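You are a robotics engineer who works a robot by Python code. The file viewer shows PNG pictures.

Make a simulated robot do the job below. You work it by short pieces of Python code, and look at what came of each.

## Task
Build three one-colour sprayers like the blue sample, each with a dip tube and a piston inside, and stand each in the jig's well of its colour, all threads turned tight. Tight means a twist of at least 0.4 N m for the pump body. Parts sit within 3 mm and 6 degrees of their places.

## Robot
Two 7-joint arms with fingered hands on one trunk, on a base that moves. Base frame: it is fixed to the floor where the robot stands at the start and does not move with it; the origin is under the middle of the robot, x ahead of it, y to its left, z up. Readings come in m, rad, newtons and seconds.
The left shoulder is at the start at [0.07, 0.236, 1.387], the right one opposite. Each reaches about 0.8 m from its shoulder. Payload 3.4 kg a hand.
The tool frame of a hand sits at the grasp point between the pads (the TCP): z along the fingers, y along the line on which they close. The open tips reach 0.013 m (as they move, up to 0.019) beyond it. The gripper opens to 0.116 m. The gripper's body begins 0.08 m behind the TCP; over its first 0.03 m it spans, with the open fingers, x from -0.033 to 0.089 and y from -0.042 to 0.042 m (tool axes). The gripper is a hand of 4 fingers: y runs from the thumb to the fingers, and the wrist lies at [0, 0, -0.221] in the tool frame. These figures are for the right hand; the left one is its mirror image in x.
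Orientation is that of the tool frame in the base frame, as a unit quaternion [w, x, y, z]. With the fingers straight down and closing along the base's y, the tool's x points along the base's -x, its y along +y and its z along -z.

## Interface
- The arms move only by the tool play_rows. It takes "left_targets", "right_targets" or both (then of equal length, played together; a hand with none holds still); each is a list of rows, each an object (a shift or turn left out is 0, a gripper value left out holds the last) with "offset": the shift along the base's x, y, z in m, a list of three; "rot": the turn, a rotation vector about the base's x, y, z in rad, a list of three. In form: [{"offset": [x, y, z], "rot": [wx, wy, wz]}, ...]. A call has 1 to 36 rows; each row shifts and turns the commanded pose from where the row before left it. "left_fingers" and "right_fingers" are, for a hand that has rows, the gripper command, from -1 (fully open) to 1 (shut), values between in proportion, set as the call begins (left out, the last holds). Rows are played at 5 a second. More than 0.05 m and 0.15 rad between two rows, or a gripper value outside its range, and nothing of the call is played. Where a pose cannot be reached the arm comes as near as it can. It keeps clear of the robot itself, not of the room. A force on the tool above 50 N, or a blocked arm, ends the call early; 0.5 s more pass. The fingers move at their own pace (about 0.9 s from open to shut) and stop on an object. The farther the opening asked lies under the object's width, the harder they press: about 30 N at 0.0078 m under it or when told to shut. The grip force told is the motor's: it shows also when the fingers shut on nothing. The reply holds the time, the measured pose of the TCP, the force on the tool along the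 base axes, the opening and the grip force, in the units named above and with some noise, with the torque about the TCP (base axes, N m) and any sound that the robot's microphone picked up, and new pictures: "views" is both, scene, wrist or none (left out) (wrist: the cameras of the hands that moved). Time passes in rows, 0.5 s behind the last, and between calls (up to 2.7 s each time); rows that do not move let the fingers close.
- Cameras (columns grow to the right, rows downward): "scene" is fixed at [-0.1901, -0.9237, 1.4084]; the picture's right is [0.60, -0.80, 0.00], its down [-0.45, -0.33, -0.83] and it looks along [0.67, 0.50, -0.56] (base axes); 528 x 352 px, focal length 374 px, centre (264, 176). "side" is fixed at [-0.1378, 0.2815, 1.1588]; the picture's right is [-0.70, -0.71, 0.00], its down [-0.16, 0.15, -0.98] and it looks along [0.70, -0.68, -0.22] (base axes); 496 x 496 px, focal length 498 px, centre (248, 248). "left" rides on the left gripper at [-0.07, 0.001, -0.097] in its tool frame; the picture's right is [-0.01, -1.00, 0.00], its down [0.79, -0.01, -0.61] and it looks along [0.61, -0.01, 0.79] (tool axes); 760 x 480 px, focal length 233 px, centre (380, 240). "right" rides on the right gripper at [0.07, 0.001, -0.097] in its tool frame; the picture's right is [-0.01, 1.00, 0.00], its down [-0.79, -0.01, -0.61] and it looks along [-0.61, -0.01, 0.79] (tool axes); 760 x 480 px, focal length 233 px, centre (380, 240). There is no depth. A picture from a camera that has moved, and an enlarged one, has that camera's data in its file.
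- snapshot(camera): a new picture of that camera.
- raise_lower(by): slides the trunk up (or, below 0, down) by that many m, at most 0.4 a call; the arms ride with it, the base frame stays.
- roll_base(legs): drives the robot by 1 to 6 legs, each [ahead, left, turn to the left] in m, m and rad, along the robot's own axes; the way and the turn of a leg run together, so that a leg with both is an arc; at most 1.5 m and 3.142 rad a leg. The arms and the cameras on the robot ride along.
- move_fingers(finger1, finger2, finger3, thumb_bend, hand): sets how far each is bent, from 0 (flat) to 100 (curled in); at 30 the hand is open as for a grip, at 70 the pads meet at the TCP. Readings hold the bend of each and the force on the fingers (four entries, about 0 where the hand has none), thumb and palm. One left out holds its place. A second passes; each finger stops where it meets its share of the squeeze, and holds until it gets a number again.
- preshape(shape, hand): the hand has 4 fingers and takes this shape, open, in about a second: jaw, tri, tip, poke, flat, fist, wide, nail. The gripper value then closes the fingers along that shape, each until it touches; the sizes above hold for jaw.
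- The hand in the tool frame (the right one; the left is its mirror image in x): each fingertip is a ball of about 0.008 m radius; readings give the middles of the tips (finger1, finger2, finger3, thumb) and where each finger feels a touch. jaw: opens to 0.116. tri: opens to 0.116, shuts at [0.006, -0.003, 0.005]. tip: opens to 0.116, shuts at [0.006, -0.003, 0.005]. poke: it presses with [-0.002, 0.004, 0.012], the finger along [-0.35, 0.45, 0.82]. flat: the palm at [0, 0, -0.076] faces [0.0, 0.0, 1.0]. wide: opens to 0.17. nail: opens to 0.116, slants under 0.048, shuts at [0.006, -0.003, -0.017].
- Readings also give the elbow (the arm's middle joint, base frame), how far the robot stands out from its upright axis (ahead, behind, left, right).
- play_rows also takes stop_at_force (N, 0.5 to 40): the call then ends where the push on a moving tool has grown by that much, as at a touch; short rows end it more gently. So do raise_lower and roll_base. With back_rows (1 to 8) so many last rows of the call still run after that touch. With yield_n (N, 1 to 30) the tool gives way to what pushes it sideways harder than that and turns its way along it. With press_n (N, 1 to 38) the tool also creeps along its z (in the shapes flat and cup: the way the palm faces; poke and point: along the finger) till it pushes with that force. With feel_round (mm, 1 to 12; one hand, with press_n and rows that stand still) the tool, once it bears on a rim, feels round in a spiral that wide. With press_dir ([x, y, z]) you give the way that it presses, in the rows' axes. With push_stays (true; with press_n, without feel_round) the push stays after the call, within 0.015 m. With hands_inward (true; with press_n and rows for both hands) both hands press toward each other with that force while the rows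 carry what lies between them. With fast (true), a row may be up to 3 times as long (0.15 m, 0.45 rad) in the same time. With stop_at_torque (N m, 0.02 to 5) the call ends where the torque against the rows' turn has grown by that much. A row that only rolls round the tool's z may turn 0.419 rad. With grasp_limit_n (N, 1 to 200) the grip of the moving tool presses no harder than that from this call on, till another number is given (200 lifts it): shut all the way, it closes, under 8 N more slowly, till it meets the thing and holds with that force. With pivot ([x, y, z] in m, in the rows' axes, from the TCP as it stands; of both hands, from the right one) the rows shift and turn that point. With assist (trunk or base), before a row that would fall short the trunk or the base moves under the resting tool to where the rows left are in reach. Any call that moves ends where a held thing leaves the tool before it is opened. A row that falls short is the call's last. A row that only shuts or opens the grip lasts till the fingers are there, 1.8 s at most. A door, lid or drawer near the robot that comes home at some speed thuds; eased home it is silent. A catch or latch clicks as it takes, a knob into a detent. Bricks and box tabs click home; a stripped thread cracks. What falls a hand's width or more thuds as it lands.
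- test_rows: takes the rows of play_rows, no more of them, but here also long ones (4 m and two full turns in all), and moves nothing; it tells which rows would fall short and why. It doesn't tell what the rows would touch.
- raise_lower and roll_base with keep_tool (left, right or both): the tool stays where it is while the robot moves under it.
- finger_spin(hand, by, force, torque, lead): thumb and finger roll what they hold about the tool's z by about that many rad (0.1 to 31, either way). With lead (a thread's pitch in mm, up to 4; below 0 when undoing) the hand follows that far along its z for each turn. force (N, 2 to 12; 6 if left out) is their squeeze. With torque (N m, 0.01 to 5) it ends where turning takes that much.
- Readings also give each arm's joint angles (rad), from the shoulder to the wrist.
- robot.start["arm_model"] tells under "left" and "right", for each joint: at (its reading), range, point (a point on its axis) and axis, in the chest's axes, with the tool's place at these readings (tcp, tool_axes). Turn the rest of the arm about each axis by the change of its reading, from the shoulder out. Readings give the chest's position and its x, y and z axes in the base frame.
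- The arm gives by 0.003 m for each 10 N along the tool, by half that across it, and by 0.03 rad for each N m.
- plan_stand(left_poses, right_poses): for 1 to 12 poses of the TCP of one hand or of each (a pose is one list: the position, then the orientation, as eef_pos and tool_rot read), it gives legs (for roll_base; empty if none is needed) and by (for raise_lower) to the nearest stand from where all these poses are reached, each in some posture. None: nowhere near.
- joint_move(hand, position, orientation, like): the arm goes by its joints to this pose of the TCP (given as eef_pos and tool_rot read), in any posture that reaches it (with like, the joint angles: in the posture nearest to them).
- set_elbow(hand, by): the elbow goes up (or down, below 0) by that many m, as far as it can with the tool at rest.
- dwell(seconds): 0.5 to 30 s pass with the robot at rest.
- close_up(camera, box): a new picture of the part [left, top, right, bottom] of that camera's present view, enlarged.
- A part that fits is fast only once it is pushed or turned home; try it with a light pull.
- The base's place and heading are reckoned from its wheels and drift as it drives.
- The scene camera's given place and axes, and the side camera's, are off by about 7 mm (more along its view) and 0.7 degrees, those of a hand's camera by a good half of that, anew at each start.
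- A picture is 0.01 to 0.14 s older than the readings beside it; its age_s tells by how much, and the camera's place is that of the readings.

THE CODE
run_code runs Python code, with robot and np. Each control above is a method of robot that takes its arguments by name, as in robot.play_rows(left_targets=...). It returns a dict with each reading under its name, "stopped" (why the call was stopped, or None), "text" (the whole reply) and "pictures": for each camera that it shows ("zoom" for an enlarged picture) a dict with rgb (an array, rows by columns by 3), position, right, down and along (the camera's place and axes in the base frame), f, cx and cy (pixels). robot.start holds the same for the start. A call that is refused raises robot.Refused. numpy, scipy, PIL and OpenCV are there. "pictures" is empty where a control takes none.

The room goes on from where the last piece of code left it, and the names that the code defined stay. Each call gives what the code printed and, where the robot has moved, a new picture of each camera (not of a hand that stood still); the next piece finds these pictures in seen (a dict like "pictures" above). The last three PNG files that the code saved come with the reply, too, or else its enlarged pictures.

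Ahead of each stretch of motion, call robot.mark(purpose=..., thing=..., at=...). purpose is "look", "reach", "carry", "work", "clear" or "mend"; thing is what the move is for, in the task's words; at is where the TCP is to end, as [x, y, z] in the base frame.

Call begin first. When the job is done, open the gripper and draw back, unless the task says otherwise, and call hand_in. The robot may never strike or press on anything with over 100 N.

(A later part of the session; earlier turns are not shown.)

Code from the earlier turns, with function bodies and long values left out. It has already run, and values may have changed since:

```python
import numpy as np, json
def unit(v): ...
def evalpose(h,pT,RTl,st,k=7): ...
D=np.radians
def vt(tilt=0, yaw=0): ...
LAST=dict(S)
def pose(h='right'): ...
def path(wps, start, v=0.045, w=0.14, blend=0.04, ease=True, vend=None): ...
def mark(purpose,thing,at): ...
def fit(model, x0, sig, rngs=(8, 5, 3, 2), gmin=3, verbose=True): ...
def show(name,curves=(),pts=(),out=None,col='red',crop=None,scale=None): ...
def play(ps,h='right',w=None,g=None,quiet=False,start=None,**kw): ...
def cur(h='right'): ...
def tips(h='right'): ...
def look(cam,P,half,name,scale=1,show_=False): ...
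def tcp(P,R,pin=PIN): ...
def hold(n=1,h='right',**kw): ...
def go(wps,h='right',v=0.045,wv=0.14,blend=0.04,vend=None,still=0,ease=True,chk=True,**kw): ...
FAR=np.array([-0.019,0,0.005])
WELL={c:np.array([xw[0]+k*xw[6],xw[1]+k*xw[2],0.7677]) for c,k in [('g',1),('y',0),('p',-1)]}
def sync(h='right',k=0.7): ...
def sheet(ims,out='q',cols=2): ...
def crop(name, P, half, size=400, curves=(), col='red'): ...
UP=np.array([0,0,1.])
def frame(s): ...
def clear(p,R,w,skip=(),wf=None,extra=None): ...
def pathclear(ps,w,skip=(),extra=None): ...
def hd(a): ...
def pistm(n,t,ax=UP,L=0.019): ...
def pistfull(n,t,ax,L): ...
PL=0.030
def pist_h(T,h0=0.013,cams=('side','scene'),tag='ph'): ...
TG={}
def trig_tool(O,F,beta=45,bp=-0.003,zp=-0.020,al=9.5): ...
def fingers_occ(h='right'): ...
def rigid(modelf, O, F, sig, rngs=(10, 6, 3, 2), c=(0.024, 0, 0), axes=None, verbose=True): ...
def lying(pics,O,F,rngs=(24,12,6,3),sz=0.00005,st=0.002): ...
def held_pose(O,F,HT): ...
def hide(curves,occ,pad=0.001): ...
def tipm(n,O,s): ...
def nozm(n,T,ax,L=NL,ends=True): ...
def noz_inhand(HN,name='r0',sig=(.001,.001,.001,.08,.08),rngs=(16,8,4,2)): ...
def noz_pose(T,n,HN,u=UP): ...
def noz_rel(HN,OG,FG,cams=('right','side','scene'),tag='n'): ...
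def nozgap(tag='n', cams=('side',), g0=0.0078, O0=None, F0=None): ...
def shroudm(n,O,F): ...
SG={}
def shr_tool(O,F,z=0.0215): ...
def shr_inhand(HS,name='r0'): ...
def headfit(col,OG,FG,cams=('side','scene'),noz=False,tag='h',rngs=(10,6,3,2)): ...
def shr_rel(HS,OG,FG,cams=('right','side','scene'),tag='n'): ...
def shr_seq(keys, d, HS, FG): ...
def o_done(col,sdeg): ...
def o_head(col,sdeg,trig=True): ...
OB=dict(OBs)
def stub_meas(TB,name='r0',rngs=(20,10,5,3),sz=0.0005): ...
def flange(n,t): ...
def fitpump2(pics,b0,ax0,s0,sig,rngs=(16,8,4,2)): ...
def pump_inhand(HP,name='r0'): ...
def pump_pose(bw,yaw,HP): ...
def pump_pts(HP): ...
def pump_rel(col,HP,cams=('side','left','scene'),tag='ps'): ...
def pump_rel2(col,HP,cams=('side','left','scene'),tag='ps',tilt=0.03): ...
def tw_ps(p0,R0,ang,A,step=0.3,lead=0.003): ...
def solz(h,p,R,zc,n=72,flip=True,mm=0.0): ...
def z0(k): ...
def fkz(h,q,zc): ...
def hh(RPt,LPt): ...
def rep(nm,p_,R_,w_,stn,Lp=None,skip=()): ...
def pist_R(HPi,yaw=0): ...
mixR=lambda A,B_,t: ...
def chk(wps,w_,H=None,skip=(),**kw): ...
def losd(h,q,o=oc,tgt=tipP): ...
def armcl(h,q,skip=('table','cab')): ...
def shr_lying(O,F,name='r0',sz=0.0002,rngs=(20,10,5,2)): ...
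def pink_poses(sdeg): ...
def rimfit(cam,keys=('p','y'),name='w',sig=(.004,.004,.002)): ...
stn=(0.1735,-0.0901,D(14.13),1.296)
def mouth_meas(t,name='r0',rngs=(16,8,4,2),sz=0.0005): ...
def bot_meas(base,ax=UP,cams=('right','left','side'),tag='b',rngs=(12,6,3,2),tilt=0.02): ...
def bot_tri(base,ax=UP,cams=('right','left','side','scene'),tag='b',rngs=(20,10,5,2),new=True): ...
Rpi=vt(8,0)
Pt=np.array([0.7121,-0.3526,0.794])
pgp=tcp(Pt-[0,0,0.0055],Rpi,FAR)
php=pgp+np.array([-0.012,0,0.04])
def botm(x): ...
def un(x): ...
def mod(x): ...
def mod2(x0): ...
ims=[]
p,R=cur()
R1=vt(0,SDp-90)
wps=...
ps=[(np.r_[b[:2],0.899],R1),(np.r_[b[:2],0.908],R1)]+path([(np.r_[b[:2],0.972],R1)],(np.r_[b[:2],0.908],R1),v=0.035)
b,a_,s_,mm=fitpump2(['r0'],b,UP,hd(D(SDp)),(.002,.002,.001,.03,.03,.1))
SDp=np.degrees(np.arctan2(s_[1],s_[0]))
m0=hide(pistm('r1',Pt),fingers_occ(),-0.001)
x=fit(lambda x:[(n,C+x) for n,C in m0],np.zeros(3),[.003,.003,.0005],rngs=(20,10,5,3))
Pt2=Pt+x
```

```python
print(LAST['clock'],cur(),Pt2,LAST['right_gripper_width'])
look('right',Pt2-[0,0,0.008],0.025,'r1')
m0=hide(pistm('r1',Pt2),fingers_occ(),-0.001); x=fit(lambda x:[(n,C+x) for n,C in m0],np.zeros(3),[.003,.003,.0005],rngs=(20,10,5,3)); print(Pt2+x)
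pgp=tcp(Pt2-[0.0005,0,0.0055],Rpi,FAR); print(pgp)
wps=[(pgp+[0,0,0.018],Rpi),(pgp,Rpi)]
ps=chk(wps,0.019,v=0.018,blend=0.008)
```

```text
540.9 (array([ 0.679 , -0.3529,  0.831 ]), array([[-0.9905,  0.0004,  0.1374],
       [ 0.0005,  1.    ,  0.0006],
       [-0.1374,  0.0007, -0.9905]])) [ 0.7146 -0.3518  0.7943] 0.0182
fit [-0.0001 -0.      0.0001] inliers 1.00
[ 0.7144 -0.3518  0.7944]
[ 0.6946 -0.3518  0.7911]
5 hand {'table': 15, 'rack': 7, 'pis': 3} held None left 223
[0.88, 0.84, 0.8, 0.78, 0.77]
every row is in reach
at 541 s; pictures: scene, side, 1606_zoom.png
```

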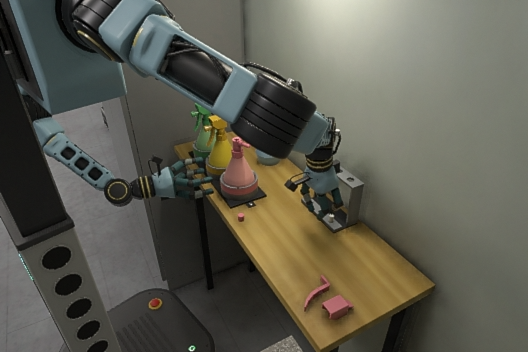

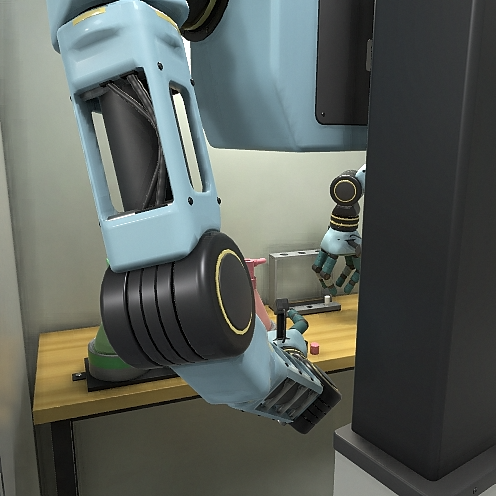

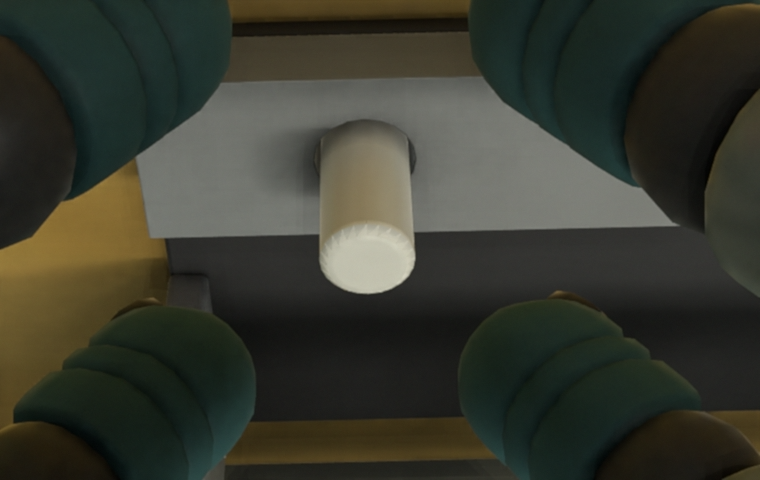

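```python
mark('reach','piston',pgp)
r=go(wps,v=0.018,blend=0.008,still=1); sync()
look('right',Pt2-[0,0,0.008],0.025,'r1')
m0=hide(pistm('r1',Pt2),fingers_occ(),-0.001); x=fit(lambda x:[(n,C+x) for n,C in m0],np.zeros(3),[.003,.003,.0005],rngs=(20,10,5,3)); Pt3=Pt2+x; show('r1',[C+x for _,C in m0])
p,R=pose(); print('top in tool',np.round(1000*R.T@(Pt3-p),1),'pinch point in tool',np.round(1000*R.T@(Pt3-[0,0,0.0055]-p),1)); tips()
```

```text
right t=542.2 p [ 0.6958 -0.3524  0.7904] z [ 0.134  0.002 -0.991] y [0.003 1.    0.002] F [ 0.3  0.3 -0.6] M [ 0.03  0.01 -0.04] w 0.0182 gf 0.0 
   q [ 0.62  1.05 -1.23  1.46  1.04 -0.94 -0.81] elbow [ 0.451 -0.493  1.175] chest z 1.2997 stopped None
   >> right joints allow a turn about the tool's z of: [4.887, -2.269] | stops so far: 1, the hardest at 55 N
   err mm [ 1.2 -0.5 -0.7] rot [ 0.002  0.005 -0.003]
fit [ 0.      0.0004 -0.0002] inliers 0.95
top in tool [-19.1   1.   -1.1] pinch point in tool [-18.4   1.    4.4]
tips [[18.5, 17.3, 4.9], [-19.0, 16.3, 5.0], [-19.5, -18.1, 5.1], [18.3, -17.4, 5.1]] forces [0.1, 0.0, 0.0, 0.0, 0.0, 0.0] bend [64.0, 64.0, 63.0, 64.0]
at 542 s; pictures: scene, right, side, r1.png
```

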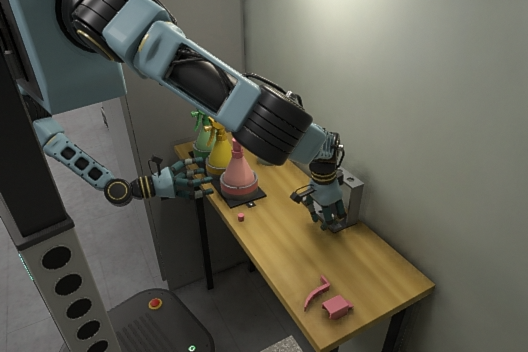

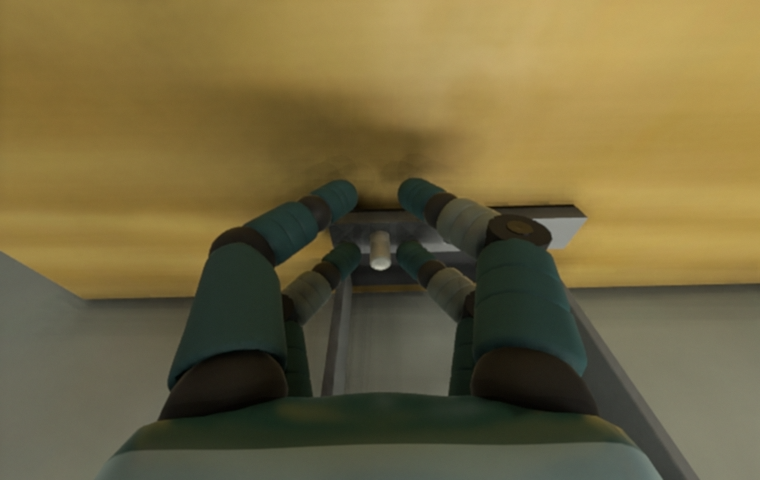

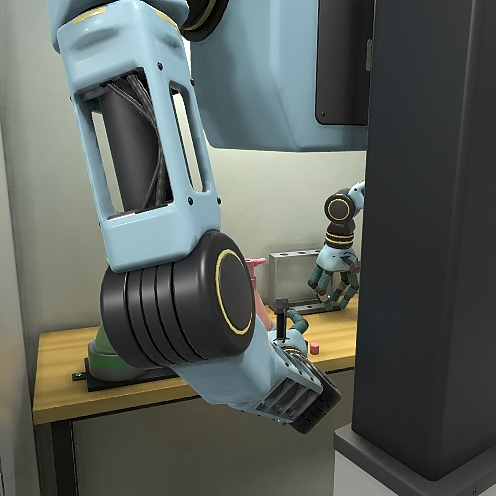

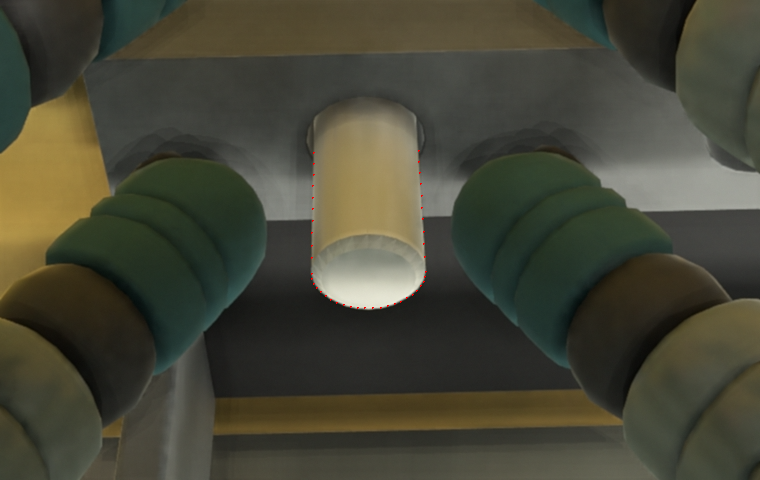

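```python
p,R=cur(); p1=p+[-0.0006,0.0006,0]
play([(p1,R)]*2,g=1,grasp_limit_n=4,quiet=True); hold(1); tips()
assert LAST['right_finger forces'][1]>1 and LAST['right_finger forces'][2]>1
mark('carry','piston',tcp(WELL['p']+[0,0,0.169+0.0065],Rpi,FAR))
p,R=cur(); r=play([(p+[0,0,dz],R) for dz in (0.004,0.011,0.02,0.029,0.035)]); sync(); tips()
p,R=cur(); t0=p+R@np.array([-0.0195,0.0002,-0.001]); look('right',t0-[0,0,0.014],0.025,'r1')
def unp(x): a=unit(UP+np.r_[x[3],x[4],0]); return t0-UP*0.0055+x[:3]+a*0.0055,a
x=fit(lambda x:pistfull('r1',*unp(x),0.03+x[5]),np.zeros(6),[.001,.001,.0005,.08,.05,.003],rngs=(20,10,5,3)); t,a=unp(x); show('r1',[C for _,C in pistfull('r1',t,a,0.03+x[5])])
HPi=(R.T@(t-p),R.T@a); print(HPi,a)
```

```text
right t=543.8 p [ 0.6932 -0.3524  0.7894] z [ 0.134  0.002 -0.991] y [0.003 1.    0.002] F [-0.3  0.1 -0.4] M [ 0.03  0.01 -0.01] w 0.0015 gf 3.5 
   q [ 0.62  1.05 -1.23  1.47  1.04 -0.94 -0.81] elbow [ 0.451 -0.493  1.175] chest z 1.2997 stopped None
   >> right joints allow a turn about the tool's z of: [4.887, -2.269] | stops so far: 1, the hardest at 55 N
   err mm [-1.6 -0.8 -1.2] rot [ 0.001  0.003 -0.002]
tips [[19.1, 5.7, 3.8], [-19.1, 11.8, 5.0], [-18.4, -11.1, 6.3], [18.0, -7.3, 4.8]] forces [0.0, 4.7, 4.6, 0.0, 0.0, 0.1] bend [71.0, 67.0, 68.0, 71.0]
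right t=545.4 p [ 0.694  -0.3511  0.8238] z [ 0.134  0.002 -0.991] y [0.003 1.    0.002] F [ 0.1 -0.1 -0.1] M [ 0.02  0.04 -0.05] w 0.0015 gf 3.1 
   q [ 0.65  1.12 -1.2   1.58  1.06 -1.   -0.78] elbow [ 0.444 -0.509  1.191] chest z 1.2997 stopped None
   >> right joints allow a turn about the tool's z of: [4.887, -2.269] | stops so far: 1, the hardest at 55 N
   err mm [-0.8  0.5 -1.8] rot [ 0.001  0.003 -0.002]
tips [[19.1, 5.7, 3.8], [-19.1, 11.8, 5.0], [-18.4, -11.1, 6.3], [18.0, -7.3, 4.8]] forces [0.0, 4.5, 4.6, 0.0, 0.0, 0.1] bend [71.0, 67.0, 68.0, 71.0]
fit [ 0.0001  0.0005  0.0001 -0.0344  0.0007 -0.0004] inliers 0.90
(array([-0.0194,  0.0007, -0.0011]), array([-0.1022,  0.0018, -0.9948])) [-0.0343  0.0007  0.9994]
at 545 s; pictures: scene, right, left, side, r1.png
```

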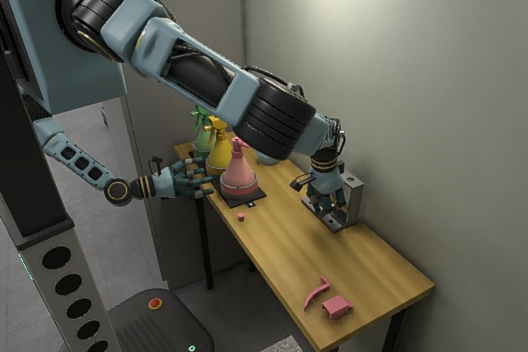

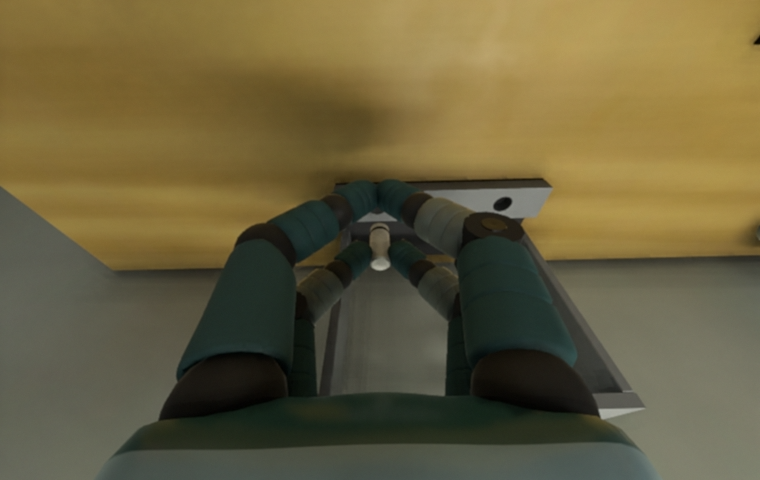

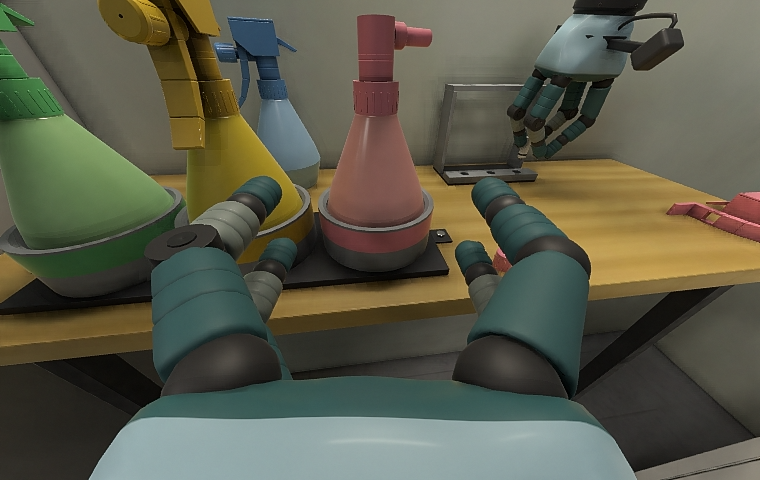

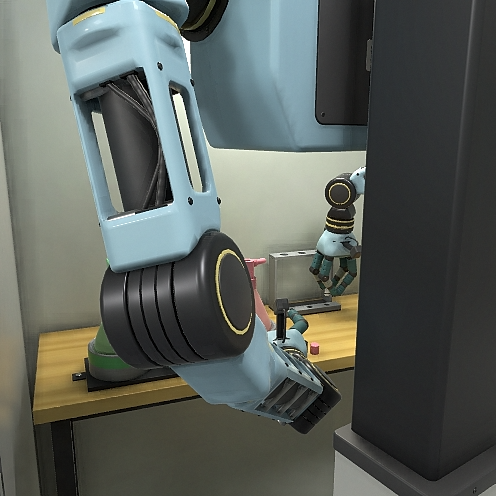

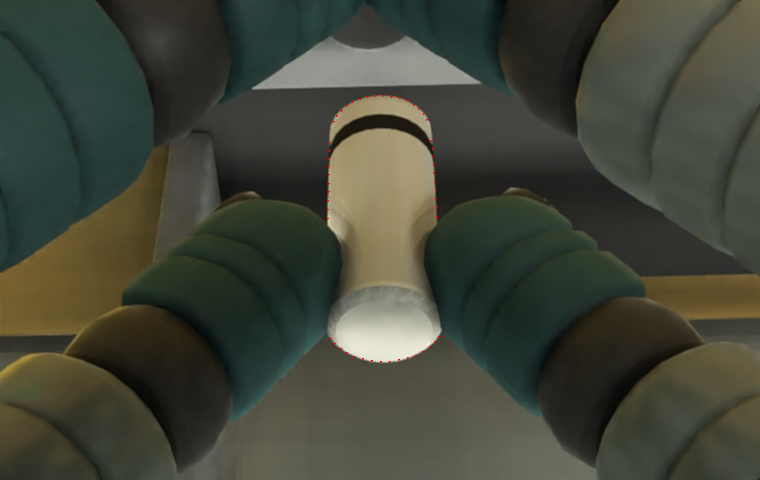

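```python
OB.pop('pis',None)
Tp=WELL['p']+[0.0003,0.0003,0.169]; Rn=pist_R(HPi); pe=Tp+[0,0,0.037]-Rn@HPi[0]
p,R=cur(); Hh_=[[*(HPi[0]-HPi[1]*l),0.006] for l in (0.005,0.015,0.026)]
wps=[(p+[-0.03,0,0.035],R),(np.array([0.60,-0.23,0.975]),Rn),(pe+[0,0,0.018],Rn),(pe,Rn)]
ps=chk(wps,0.012,Hh_,blend=[0.03,0.06,0.01,0.01],vend=[0.1,0.2,0.35,0.6])
for q_ in ps[-7:]: print(np.round(1000*(q_[0]+q_[1]@(HPi[0]-HPi[1]*0.03)-Tp),1))
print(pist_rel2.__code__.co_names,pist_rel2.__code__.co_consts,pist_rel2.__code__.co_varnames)
```

```text
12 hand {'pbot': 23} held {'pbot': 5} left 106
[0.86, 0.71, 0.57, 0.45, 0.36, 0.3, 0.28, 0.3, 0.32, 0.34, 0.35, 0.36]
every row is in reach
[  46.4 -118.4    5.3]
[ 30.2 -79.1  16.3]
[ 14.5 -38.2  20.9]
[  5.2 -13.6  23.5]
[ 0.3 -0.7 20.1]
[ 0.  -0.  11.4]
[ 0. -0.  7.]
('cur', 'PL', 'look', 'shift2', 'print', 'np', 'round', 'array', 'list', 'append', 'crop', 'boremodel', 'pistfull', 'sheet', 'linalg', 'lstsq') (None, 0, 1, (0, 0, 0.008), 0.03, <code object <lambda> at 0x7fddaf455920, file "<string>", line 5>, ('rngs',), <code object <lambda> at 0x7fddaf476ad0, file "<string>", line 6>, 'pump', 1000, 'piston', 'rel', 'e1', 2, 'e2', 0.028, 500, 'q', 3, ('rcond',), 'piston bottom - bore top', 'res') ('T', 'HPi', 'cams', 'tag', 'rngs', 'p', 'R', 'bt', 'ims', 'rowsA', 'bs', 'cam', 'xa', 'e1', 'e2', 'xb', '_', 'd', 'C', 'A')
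at 545 s; pictures: scene, side
```

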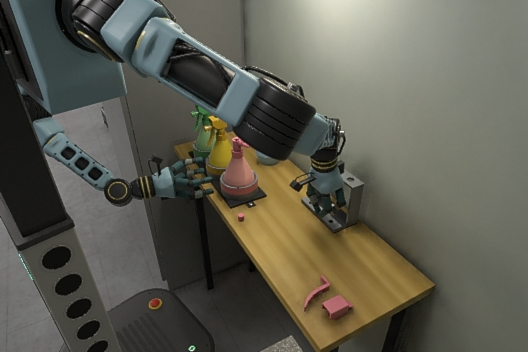

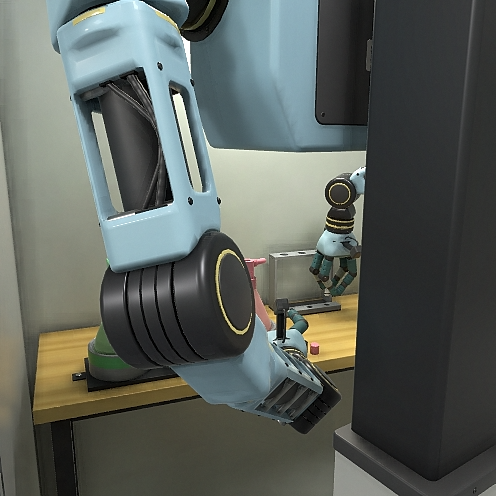

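```python
print('PL',PL)
r=go(wps,blend=[0.03,0.06,0.01,0.01],vend=[0.1,0.2,0.35,0.6],still=1); sync()
d=pist_rel2(Tp,HPi)
```

```text
PL 0.03
right t=548.2 p [ 0.5517 -0.1016  0.9712] z [ 0.108  0.002 -0.994] y [0.001 1.    0.002] F [-0.2  0.5 -0.4] M [0.03 0.   0.02] w 0.0016 gf 4.0 
   q [ 0.88  0.68 -1.25  2.16  0.94 -1.74  0.02] elbow [ 0.51  -0.403  1.157] chest z 1.2959 stopped None
   >> right joints allow a turn about the tool's z of: [3.316, -3.142] | stops so far: 1, the hardest at 55 N
   err mm [0.1 1.4 0.6] rot [ 0.001 -0.005 -0.001]
side pump [ 0.7 -0.1] piston [0.5 0.8] rel [-1.1  8.1] e1 [-0.35 -0.94  0.  ] e2 [ 0.23 -0.09  0.97]
scene pump [-0.8 -0.2] piston [1.3 0.1] rel [1.8 7.3] e1 [ 0.91 -0.41  0.  ] e2 [0.19 0.43 0.88]
right pump [-0.1 -0.8] piston [-0.1  0.7] rel [-0.9  6.3] e1 [-0.01 -1.    0.  ] e2 [ 0.78 -0.01  0.62]
piston bottom - bore top [2.1 0.6 7.7] res [-0.2 -0.2 -0.2  0.1  0.3  0.1]
at 548 s; pictures: scene, right, left, side, q.png
```

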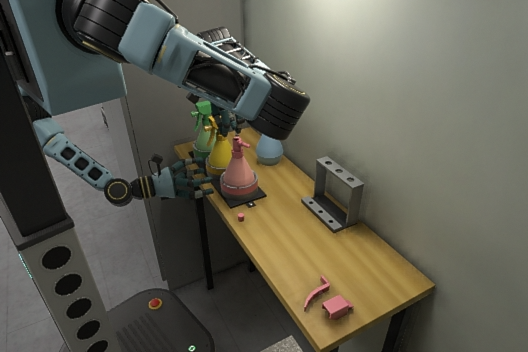

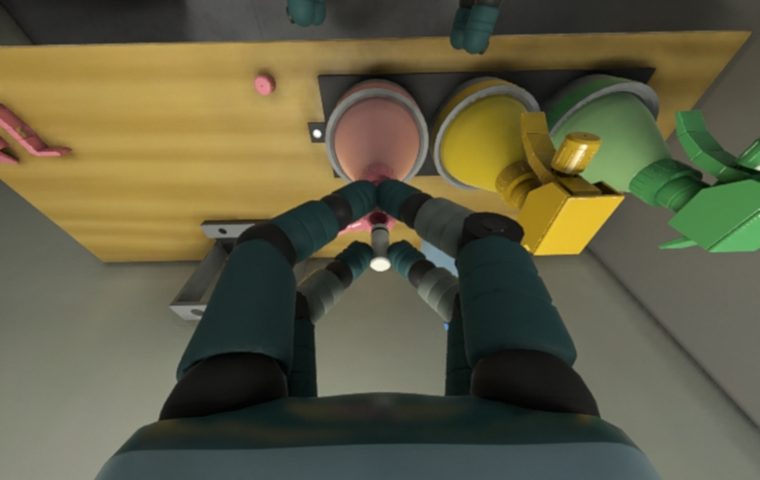

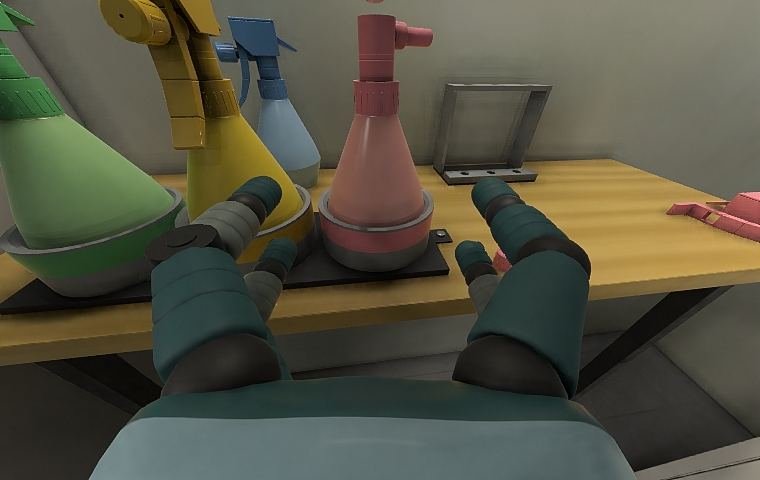

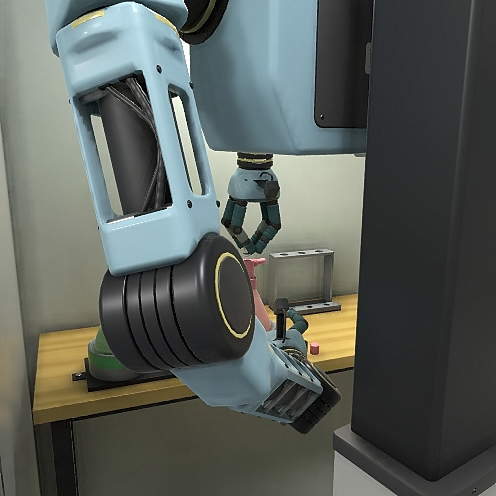

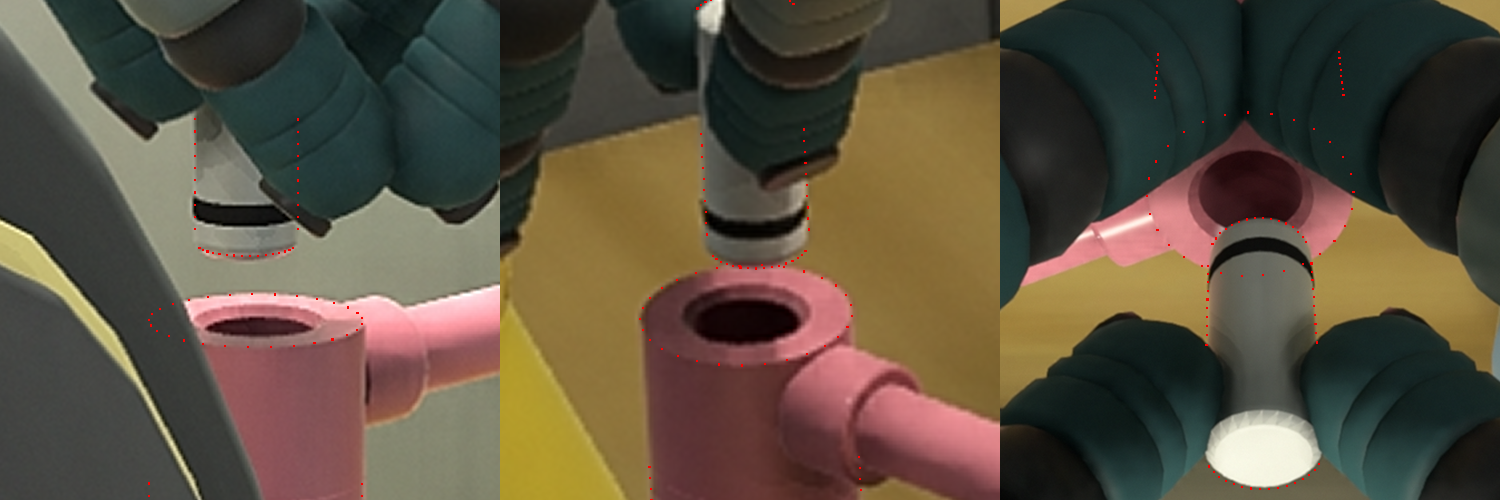

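```python
p,R=cur(); p1=p-d+[0,0,0.002]
r=play([(np.r_[p1[:2],p[2]-0.003],R),(p1,R),(p1,R)]); sync()
d=pist_rel2(Tp,HPi)
```

```text
right t=549.0 p [ 0.5483 -0.102   0.9655] z [ 0.108  0.002 -0.994] y [0.001 1.    0.002] F [ 0.4 -0.5 -0.1] M [ 0.    0.02 -0.02] w 0.0016 gf 3.5 
   q [ 0.87  0.68 -1.26  2.16  0.92 -1.72  0.02] elbow [ 0.508 -0.403  1.155] chest z 1.2959 stopped None
   >> right joints allow a turn about the tool's z of: [3.316, -3.142] | stops so far: 1, the hardest at 55 N
   err mm [-1.3  0.6  0.2] rot [ 0.    -0.004 -0.   ]
side pump [ 0.7 -0.2] piston [ 0.4 -0.3] rel [-0.   0.9] e1 [-0.35 -0.94  0.  ] e2 [ 0.23 -0.09  0.97]
scene pump [-0.8 -0.2] piston [1.9 0.3] rel [-0.2  2. ] e1 [ 0.91 -0.41  0.  ] e2 [0.19 0.43 0.88]
right pump [-0.4 -1.4] piston [-0.1  0.7] rel [-0.4  1.2] e1 [-0.01 -1.    0.  ] e2 [ 0.76 -0.01  0.65]
piston bottom - bore top [-0.   0.4  1.6] res [-0.3  0.5 -0.  -0.4  0.  -0.2]
at 549 s; pictures: scene, right, side, q.png
```

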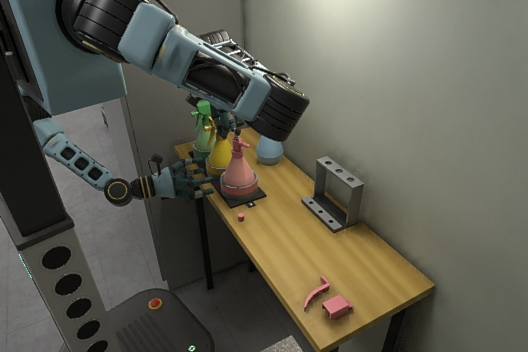

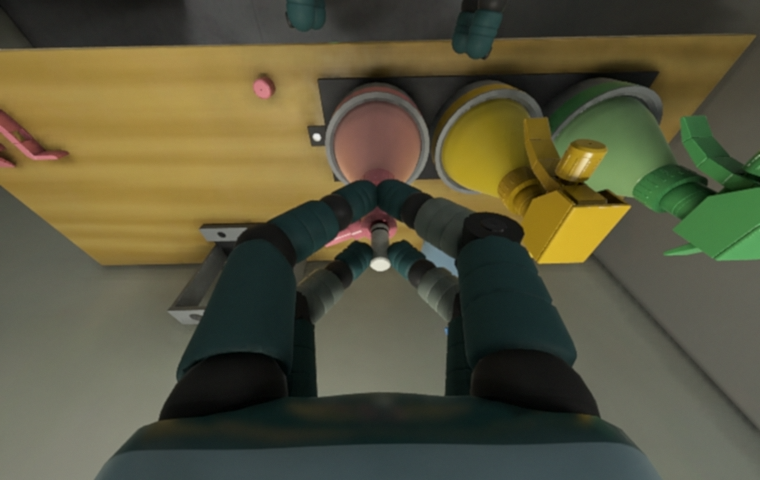

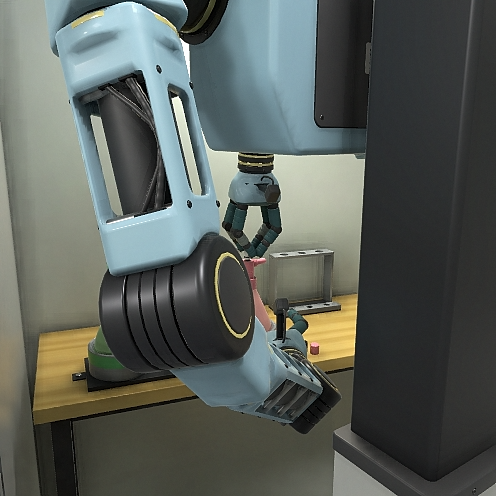

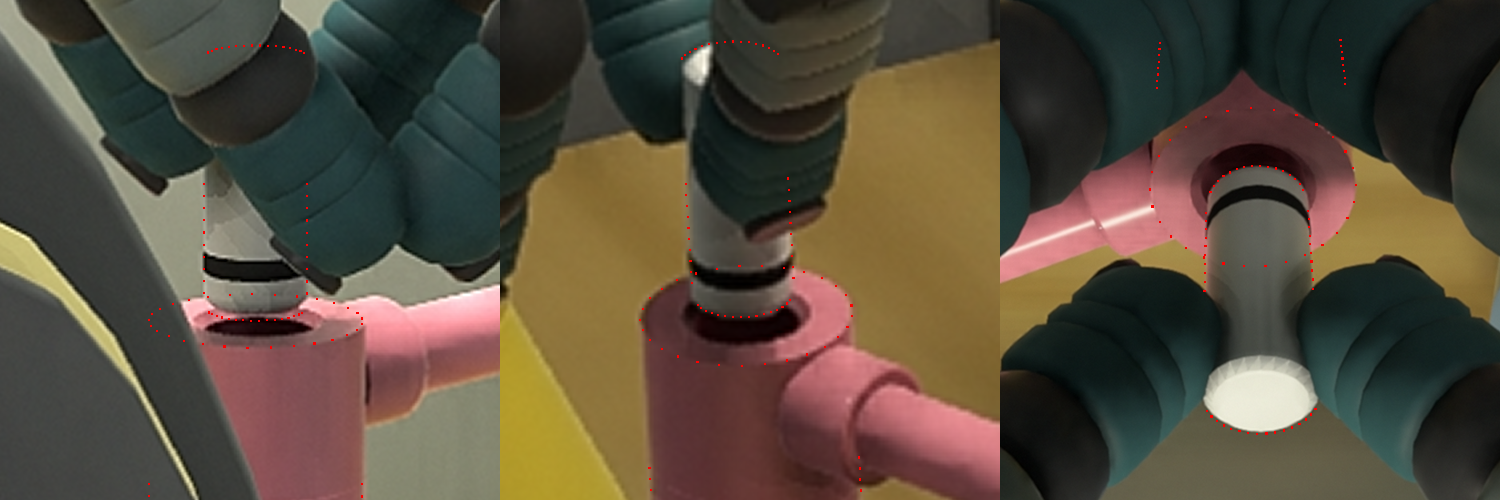

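```python
p,R=cur(); p1=p-np.r_[d[:2],0]*0.7
r=play([(p1-[0,0,dz],R) for dz in (0.002,0.005,0.008,0.011,0.0135,0.015)],stop_at_force=3); sync()
p2,_=pose(); print('went down',1000*(p[2]-p2[2]))
ims=[]
for cam in ('side','scene','right','left'):
    look(cam,Tp+[0,0,0.005],0.03,'a'+cam); ims.append(crop('a'+cam,Tp+[0,0,0.005],0.03,400))
sheet(ims,'q',4)
```

```text
right t=550.6 p [ 0.5505 -0.1042  0.9512] z [ 0.108  0.002 -0.994] y [0.001 1.    0.002] F [0.8 0.6 0.1] M [-0.01 -0.03  0.  ] w 0.0016 gf 3.8 
   q [ 0.85  0.68 -1.28  2.15  0.89 -1.69  0.01] elbow [ 0.507 -0.406  1.151] chest z 1.2959 stopped None
   >> right joints allow a turn about the tool's z of: [3.316, -3.142] | stops so far: 1, the hardest at 55 N
   err mm [ 1.8 -1.8  0.8] rot [ 0.    -0.002 -0.   ]
went down 14.249778355668097
at 551 s; pictures: scene, right, side, q.png
```

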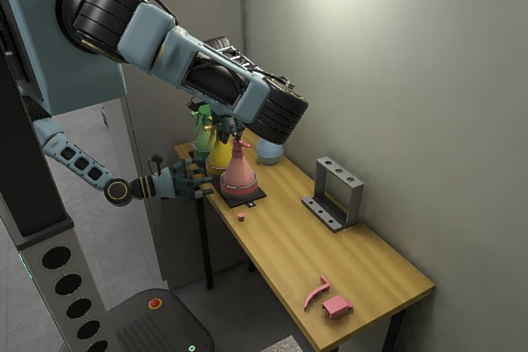

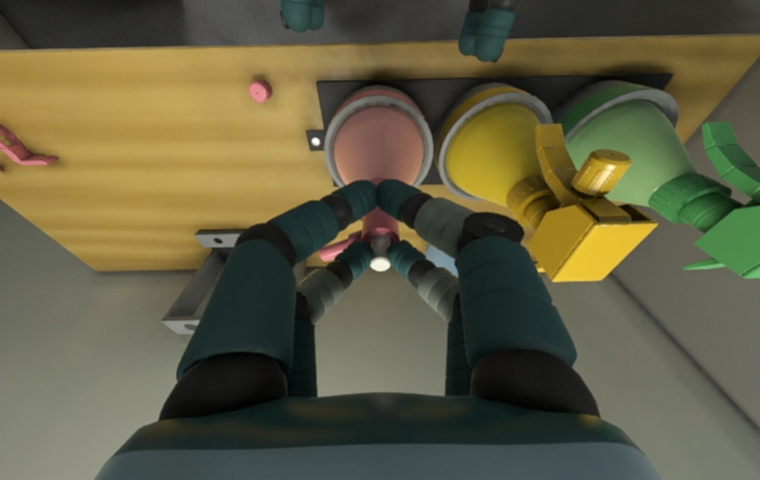

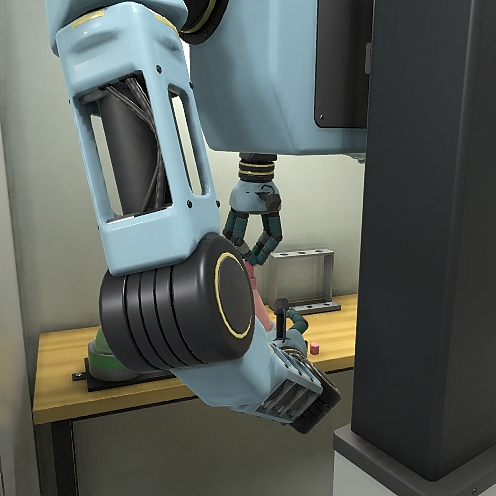

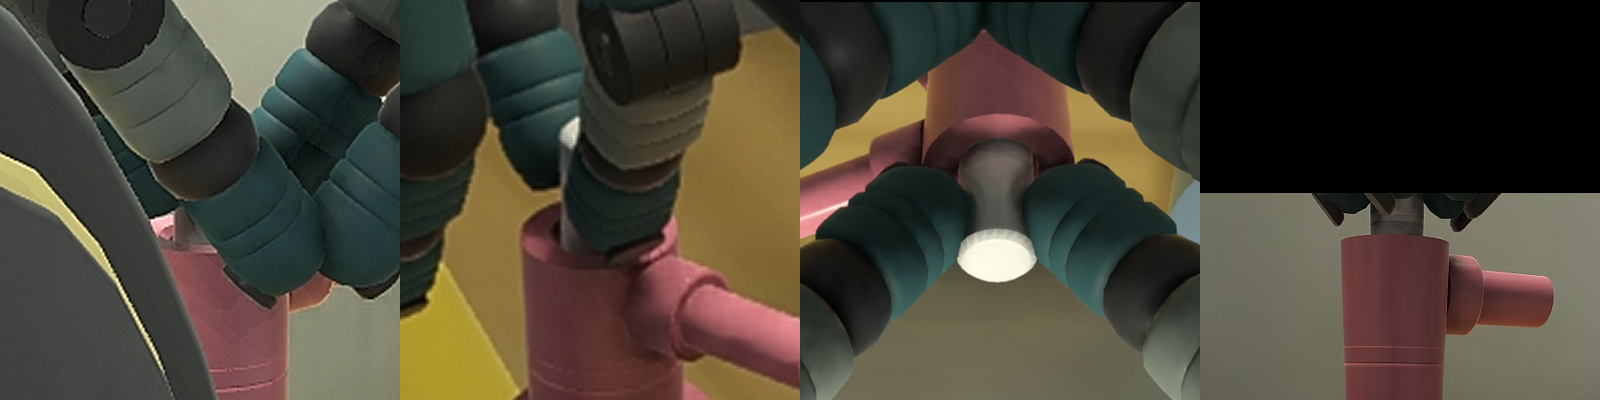

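```python
p,R=cur(); p2=np.r_[p1[:2],p[2]]; mark('clear','piston',p2+[0,0,0.025])
r=play([(p2,R),(p2,R)],w=0.02,quiet=True); tips()
assert max(LAST['right_finger forces'])<0.5 and LAST['right_gripper_width']>0.017
r=play([(p2+[0,0,dz],R) for dz in (0.006,0.017,0.026)]); sync()
pist_h(Tp,0.012,cams=('side','scene','right'))
```

```text
tips [[19.1, 17.8, 4.3], [-19.0, 17.9, 4.7], [-18.7, -17.8, 5.0], [17.9, -16.5, 4.5]] forces [0.1, 0.0, 0.0, 0.0, 0.1, 0.0] bend [63.0, 63.0, 63.0, 64.0]
right t=552.6 p [ 0.548  -0.1032  0.9776] z [ 0.108  0.    -0.994] y [-0.001  1.     0.   ] F [-0.8  0.1 -1.1] M [-0.01  0.02  0.  ] w 0.0179 gf 0.0 
   q [ 0.88  0.68 -1.24  2.18  0.95 -1.75  0.03] elbow [ 0.511 -0.404  1.161] chest z 1.2959 stopped None
   >> right joints allow a turn about the tool's z of: [3.142, -3.142] | stops so far: 1, the hardest at 55 N
   err mm [-0.7 -0.8  0.6] rot [-0.002 -0.002  0.002]
side pump [ 0.5 -0.1] across 0.5 proud 12.2
scene pump [-0.8 -0.1] across -0.0 proud 11.8
right pump [-0.3 -0.4] across 0.2 proud 11.4
at 553 s; pictures: scene, right, side, q.png
```

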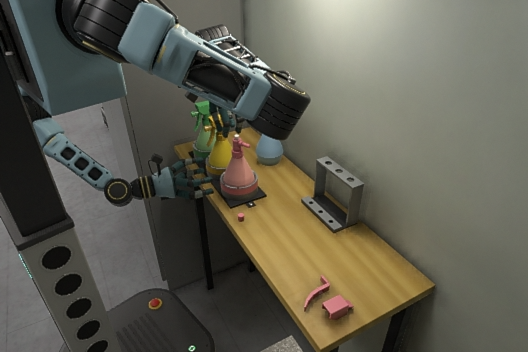

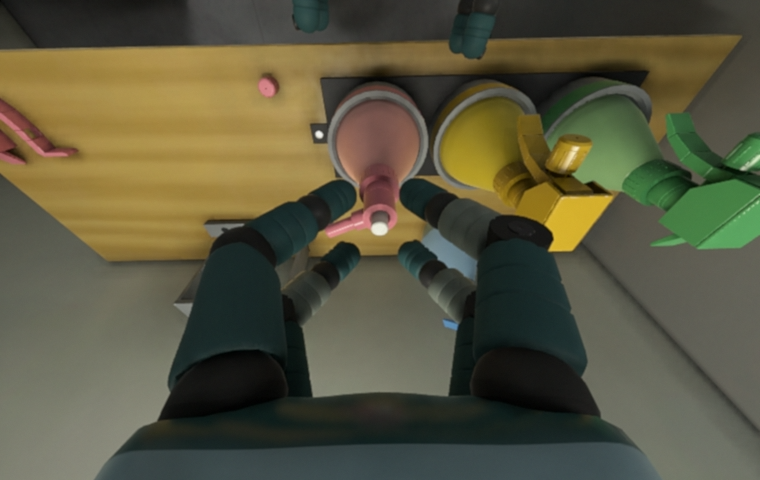

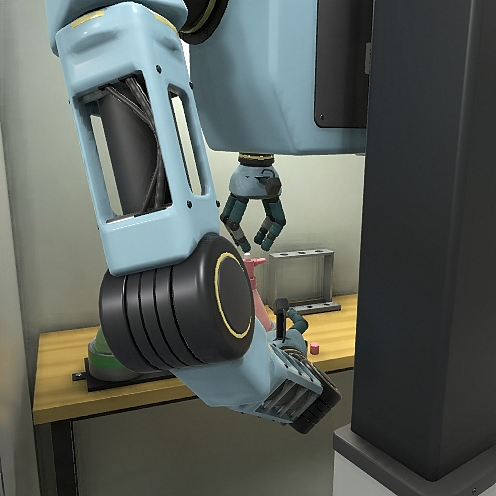

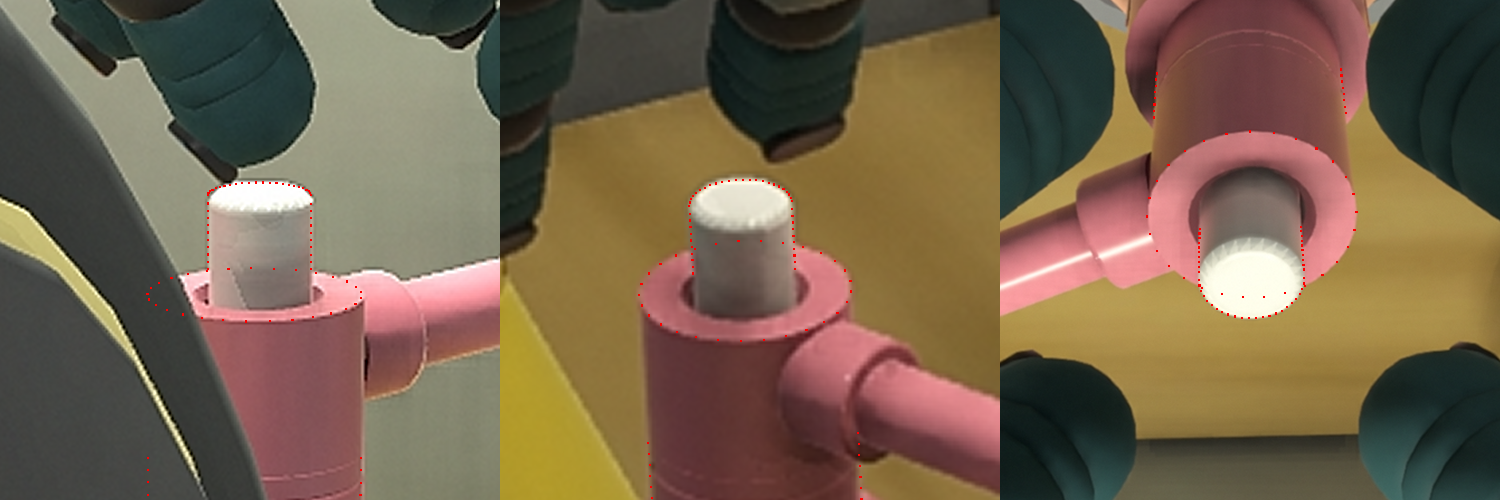

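```python
look('right',WELL['p']+[0,0,0.15],0.05,'r0'); look('scene',WELL['p']+[0,0,0.15],0.05,'s0')
b,a_,s_,mm=fitpump2(['r0','s0'],WELL['p']+[0,0,0.1167],UP,hd(D(SDp)),(.002,.002,.001,.01,.01,.1)); SDp=np.degrees(np.arctan2(s_[1],s_[0])); print(np.round(1000*(b-WELL['p']),1),a_,SDp)
OGp=b+a_*0.044; FGp=frame(hd(D(SDp))); print(np.round(1000*(OGp-WELL['p']),1))
O,F=TG['p']; look('scene',O+F@[0.02,0,-0.012]+[0,-0.02,0],0.07,'s1')
Op,Fp,m1=lying(['s1'],O,F,rngs=(12,6,3))
Os_,Fs_=SG['p']; Os_,Fs_,m2=rigid(lambda O,F:shroudm('s1',O,F),Os_,Fs_,(.003,.003,.0002,.002,.002,.05),(10,5,2),c=(0.007,0,0.02)); print(Op,Os_,np.degrees(np.arctan2(Fs_[1,0],Fs_[0,0])))
sheet([crop('r0',b+[0,0,0.03],0.045,530,[C for k,C in mm if k=='r0']),crop('s0',b+[0,0,0.03],0.045,530,[C for k,C in mm if k=='s0']),crop('s1',O+F@[0.02,0,-0.012]+[0,-0.02,0],0.07,530,[C for _,C in m1+m2])],'q',3)
st_=(stn[0],stn[1],stn[2],LAST['chest position'][2])
for beta in (35,45,55):
  for al in (9.5,0,-8):
    for zp in (-0.02,-0.026):
        pp,RR=trig_tool(Op,Fp,beta,-0.0025,zp,al)
        c=clear(pp,RR,0.02); c2=clear(pp-RR[:,2]*0.02,RR,0.02)
        HT_=(RR.T@(Op-pp),RR.T@Fp); pm,Rm_=held_pose(OGp+FGp[:,0]*0.038,FGp,HT_); pm2,_=held_pose(OGp+FGp[:,0]*0.013,FGp,HT_)
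        print(beta,al,zp,{k:round(1000*min(c[k],c2[k])) for k in('psh','table','ptr')},round(evalpose('right',pp,RR,st_)[0],2),round(evalpose('right',pm,Rm_,st_)[0],2),{k:round(1000*v) for k,v in clear(pm2,Rm_,0.011).items() if v<0.02})
```

```text
fit [-0.3  0.5  0.1] [-0.1  0.2  0.9] [] inliers 0.62
[ -0.4   0.5 116.8] [0.0042 0.0023 1.    ] -65.80719339268164
[ -0.2   0.6 160.8]
fit [-0.1 -0.1 -0. ] [-0.  0.  0.] [] inliers 0.84
window [ 0.5594 -0.5161  0.7686] heading -90.2
fit [ 0.   0.1 -0. ] [-0.  -0.  -0.6] [] inliers 0.68
[ 0.5595 -0.4921  0.7686] [ 0.5616 -0.5713  0.7616] 177.9918021288995
35 9.5 -0.02 {'psh': -9, 'table': 3, 'ptr': 6} -9 0.2 {'pbot': -4}
35 9.5 -0.026 {'psh': -9, 'table': 3, 'ptr': 5} -9 0.22 {'pbot': -4}
35 0 -0.02 {'psh': -9, 'table': 3, 'ptr': 5} -9 0.18 {'pbot': -3}
35 0 -0.026 {'psh': -9, 'table': 3, 'ptr': 5} -9 0.2 {'pbot': -2}
35 -8 -0.02 {'psh': -9, 'table': 3, 'ptr': 3} -9 0.19 {'pbot': -4}
35 -8 -0.026 {'psh': -9, 'table': 3, 'ptr': 2} -9 0.21 {'pbot': -1}
45 9.5 -0.02 {'psh': -6, 'table': 3, 'ptr': 6} 0.28 0.22 {'pbot': -2}
45 9.5 -0.026 {'psh': -7, 'table': 3, 'ptr': 5} 0.32 0.24 {'pbot': -4}
45 0 -0.02 {'psh': -8, 'table': 3, 'ptr': 6} 0.18 0.2 {'pbot': -1}
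45 0 -0.026 {'psh': -8, 'table': 3, 'ptr': 5} 0.22 0.22 {'pbot': -2}
45 -8 -0.02 {'psh': -8, 'table': 3, 'ptr': 5} 0.08 0.21 {'pbot': -1}
45 -8 -0.026 {'psh': -9, 'table': 3, 'ptr': 4} 0.14 0.23 {'pbot': 0}
55 9.5 -0.02 {'psh': -4, 'table': 3, 'ptr': 6} 0.52 0.28 {'pbot': -1}
55 9.5 -0.026 {'psh': -4, 'table': 3, 'ptr': 5} 0.54 0.3 {'pbot': -4}
55 0 -0.02 {'psh': -6, 'table': 3, 'ptr': 6} 0.47 0.27 {'pbot': 0}
55 0 -0.026 {'psh': -7, 'table': 3, 'ptr': 5} 0.49 0.3 {'pbot': -2}
55 -8 -0.02 {'psh': -8, 'table': 3, 'ptr': 5} 0.43 0.28 {'pbot': 1}
55 -8 -0.026 {'psh': -9, 'table': 3, 'ptr': 4} 0.46 0.3 {'pbot': 0}
at 553 s; pictures: q.png
```

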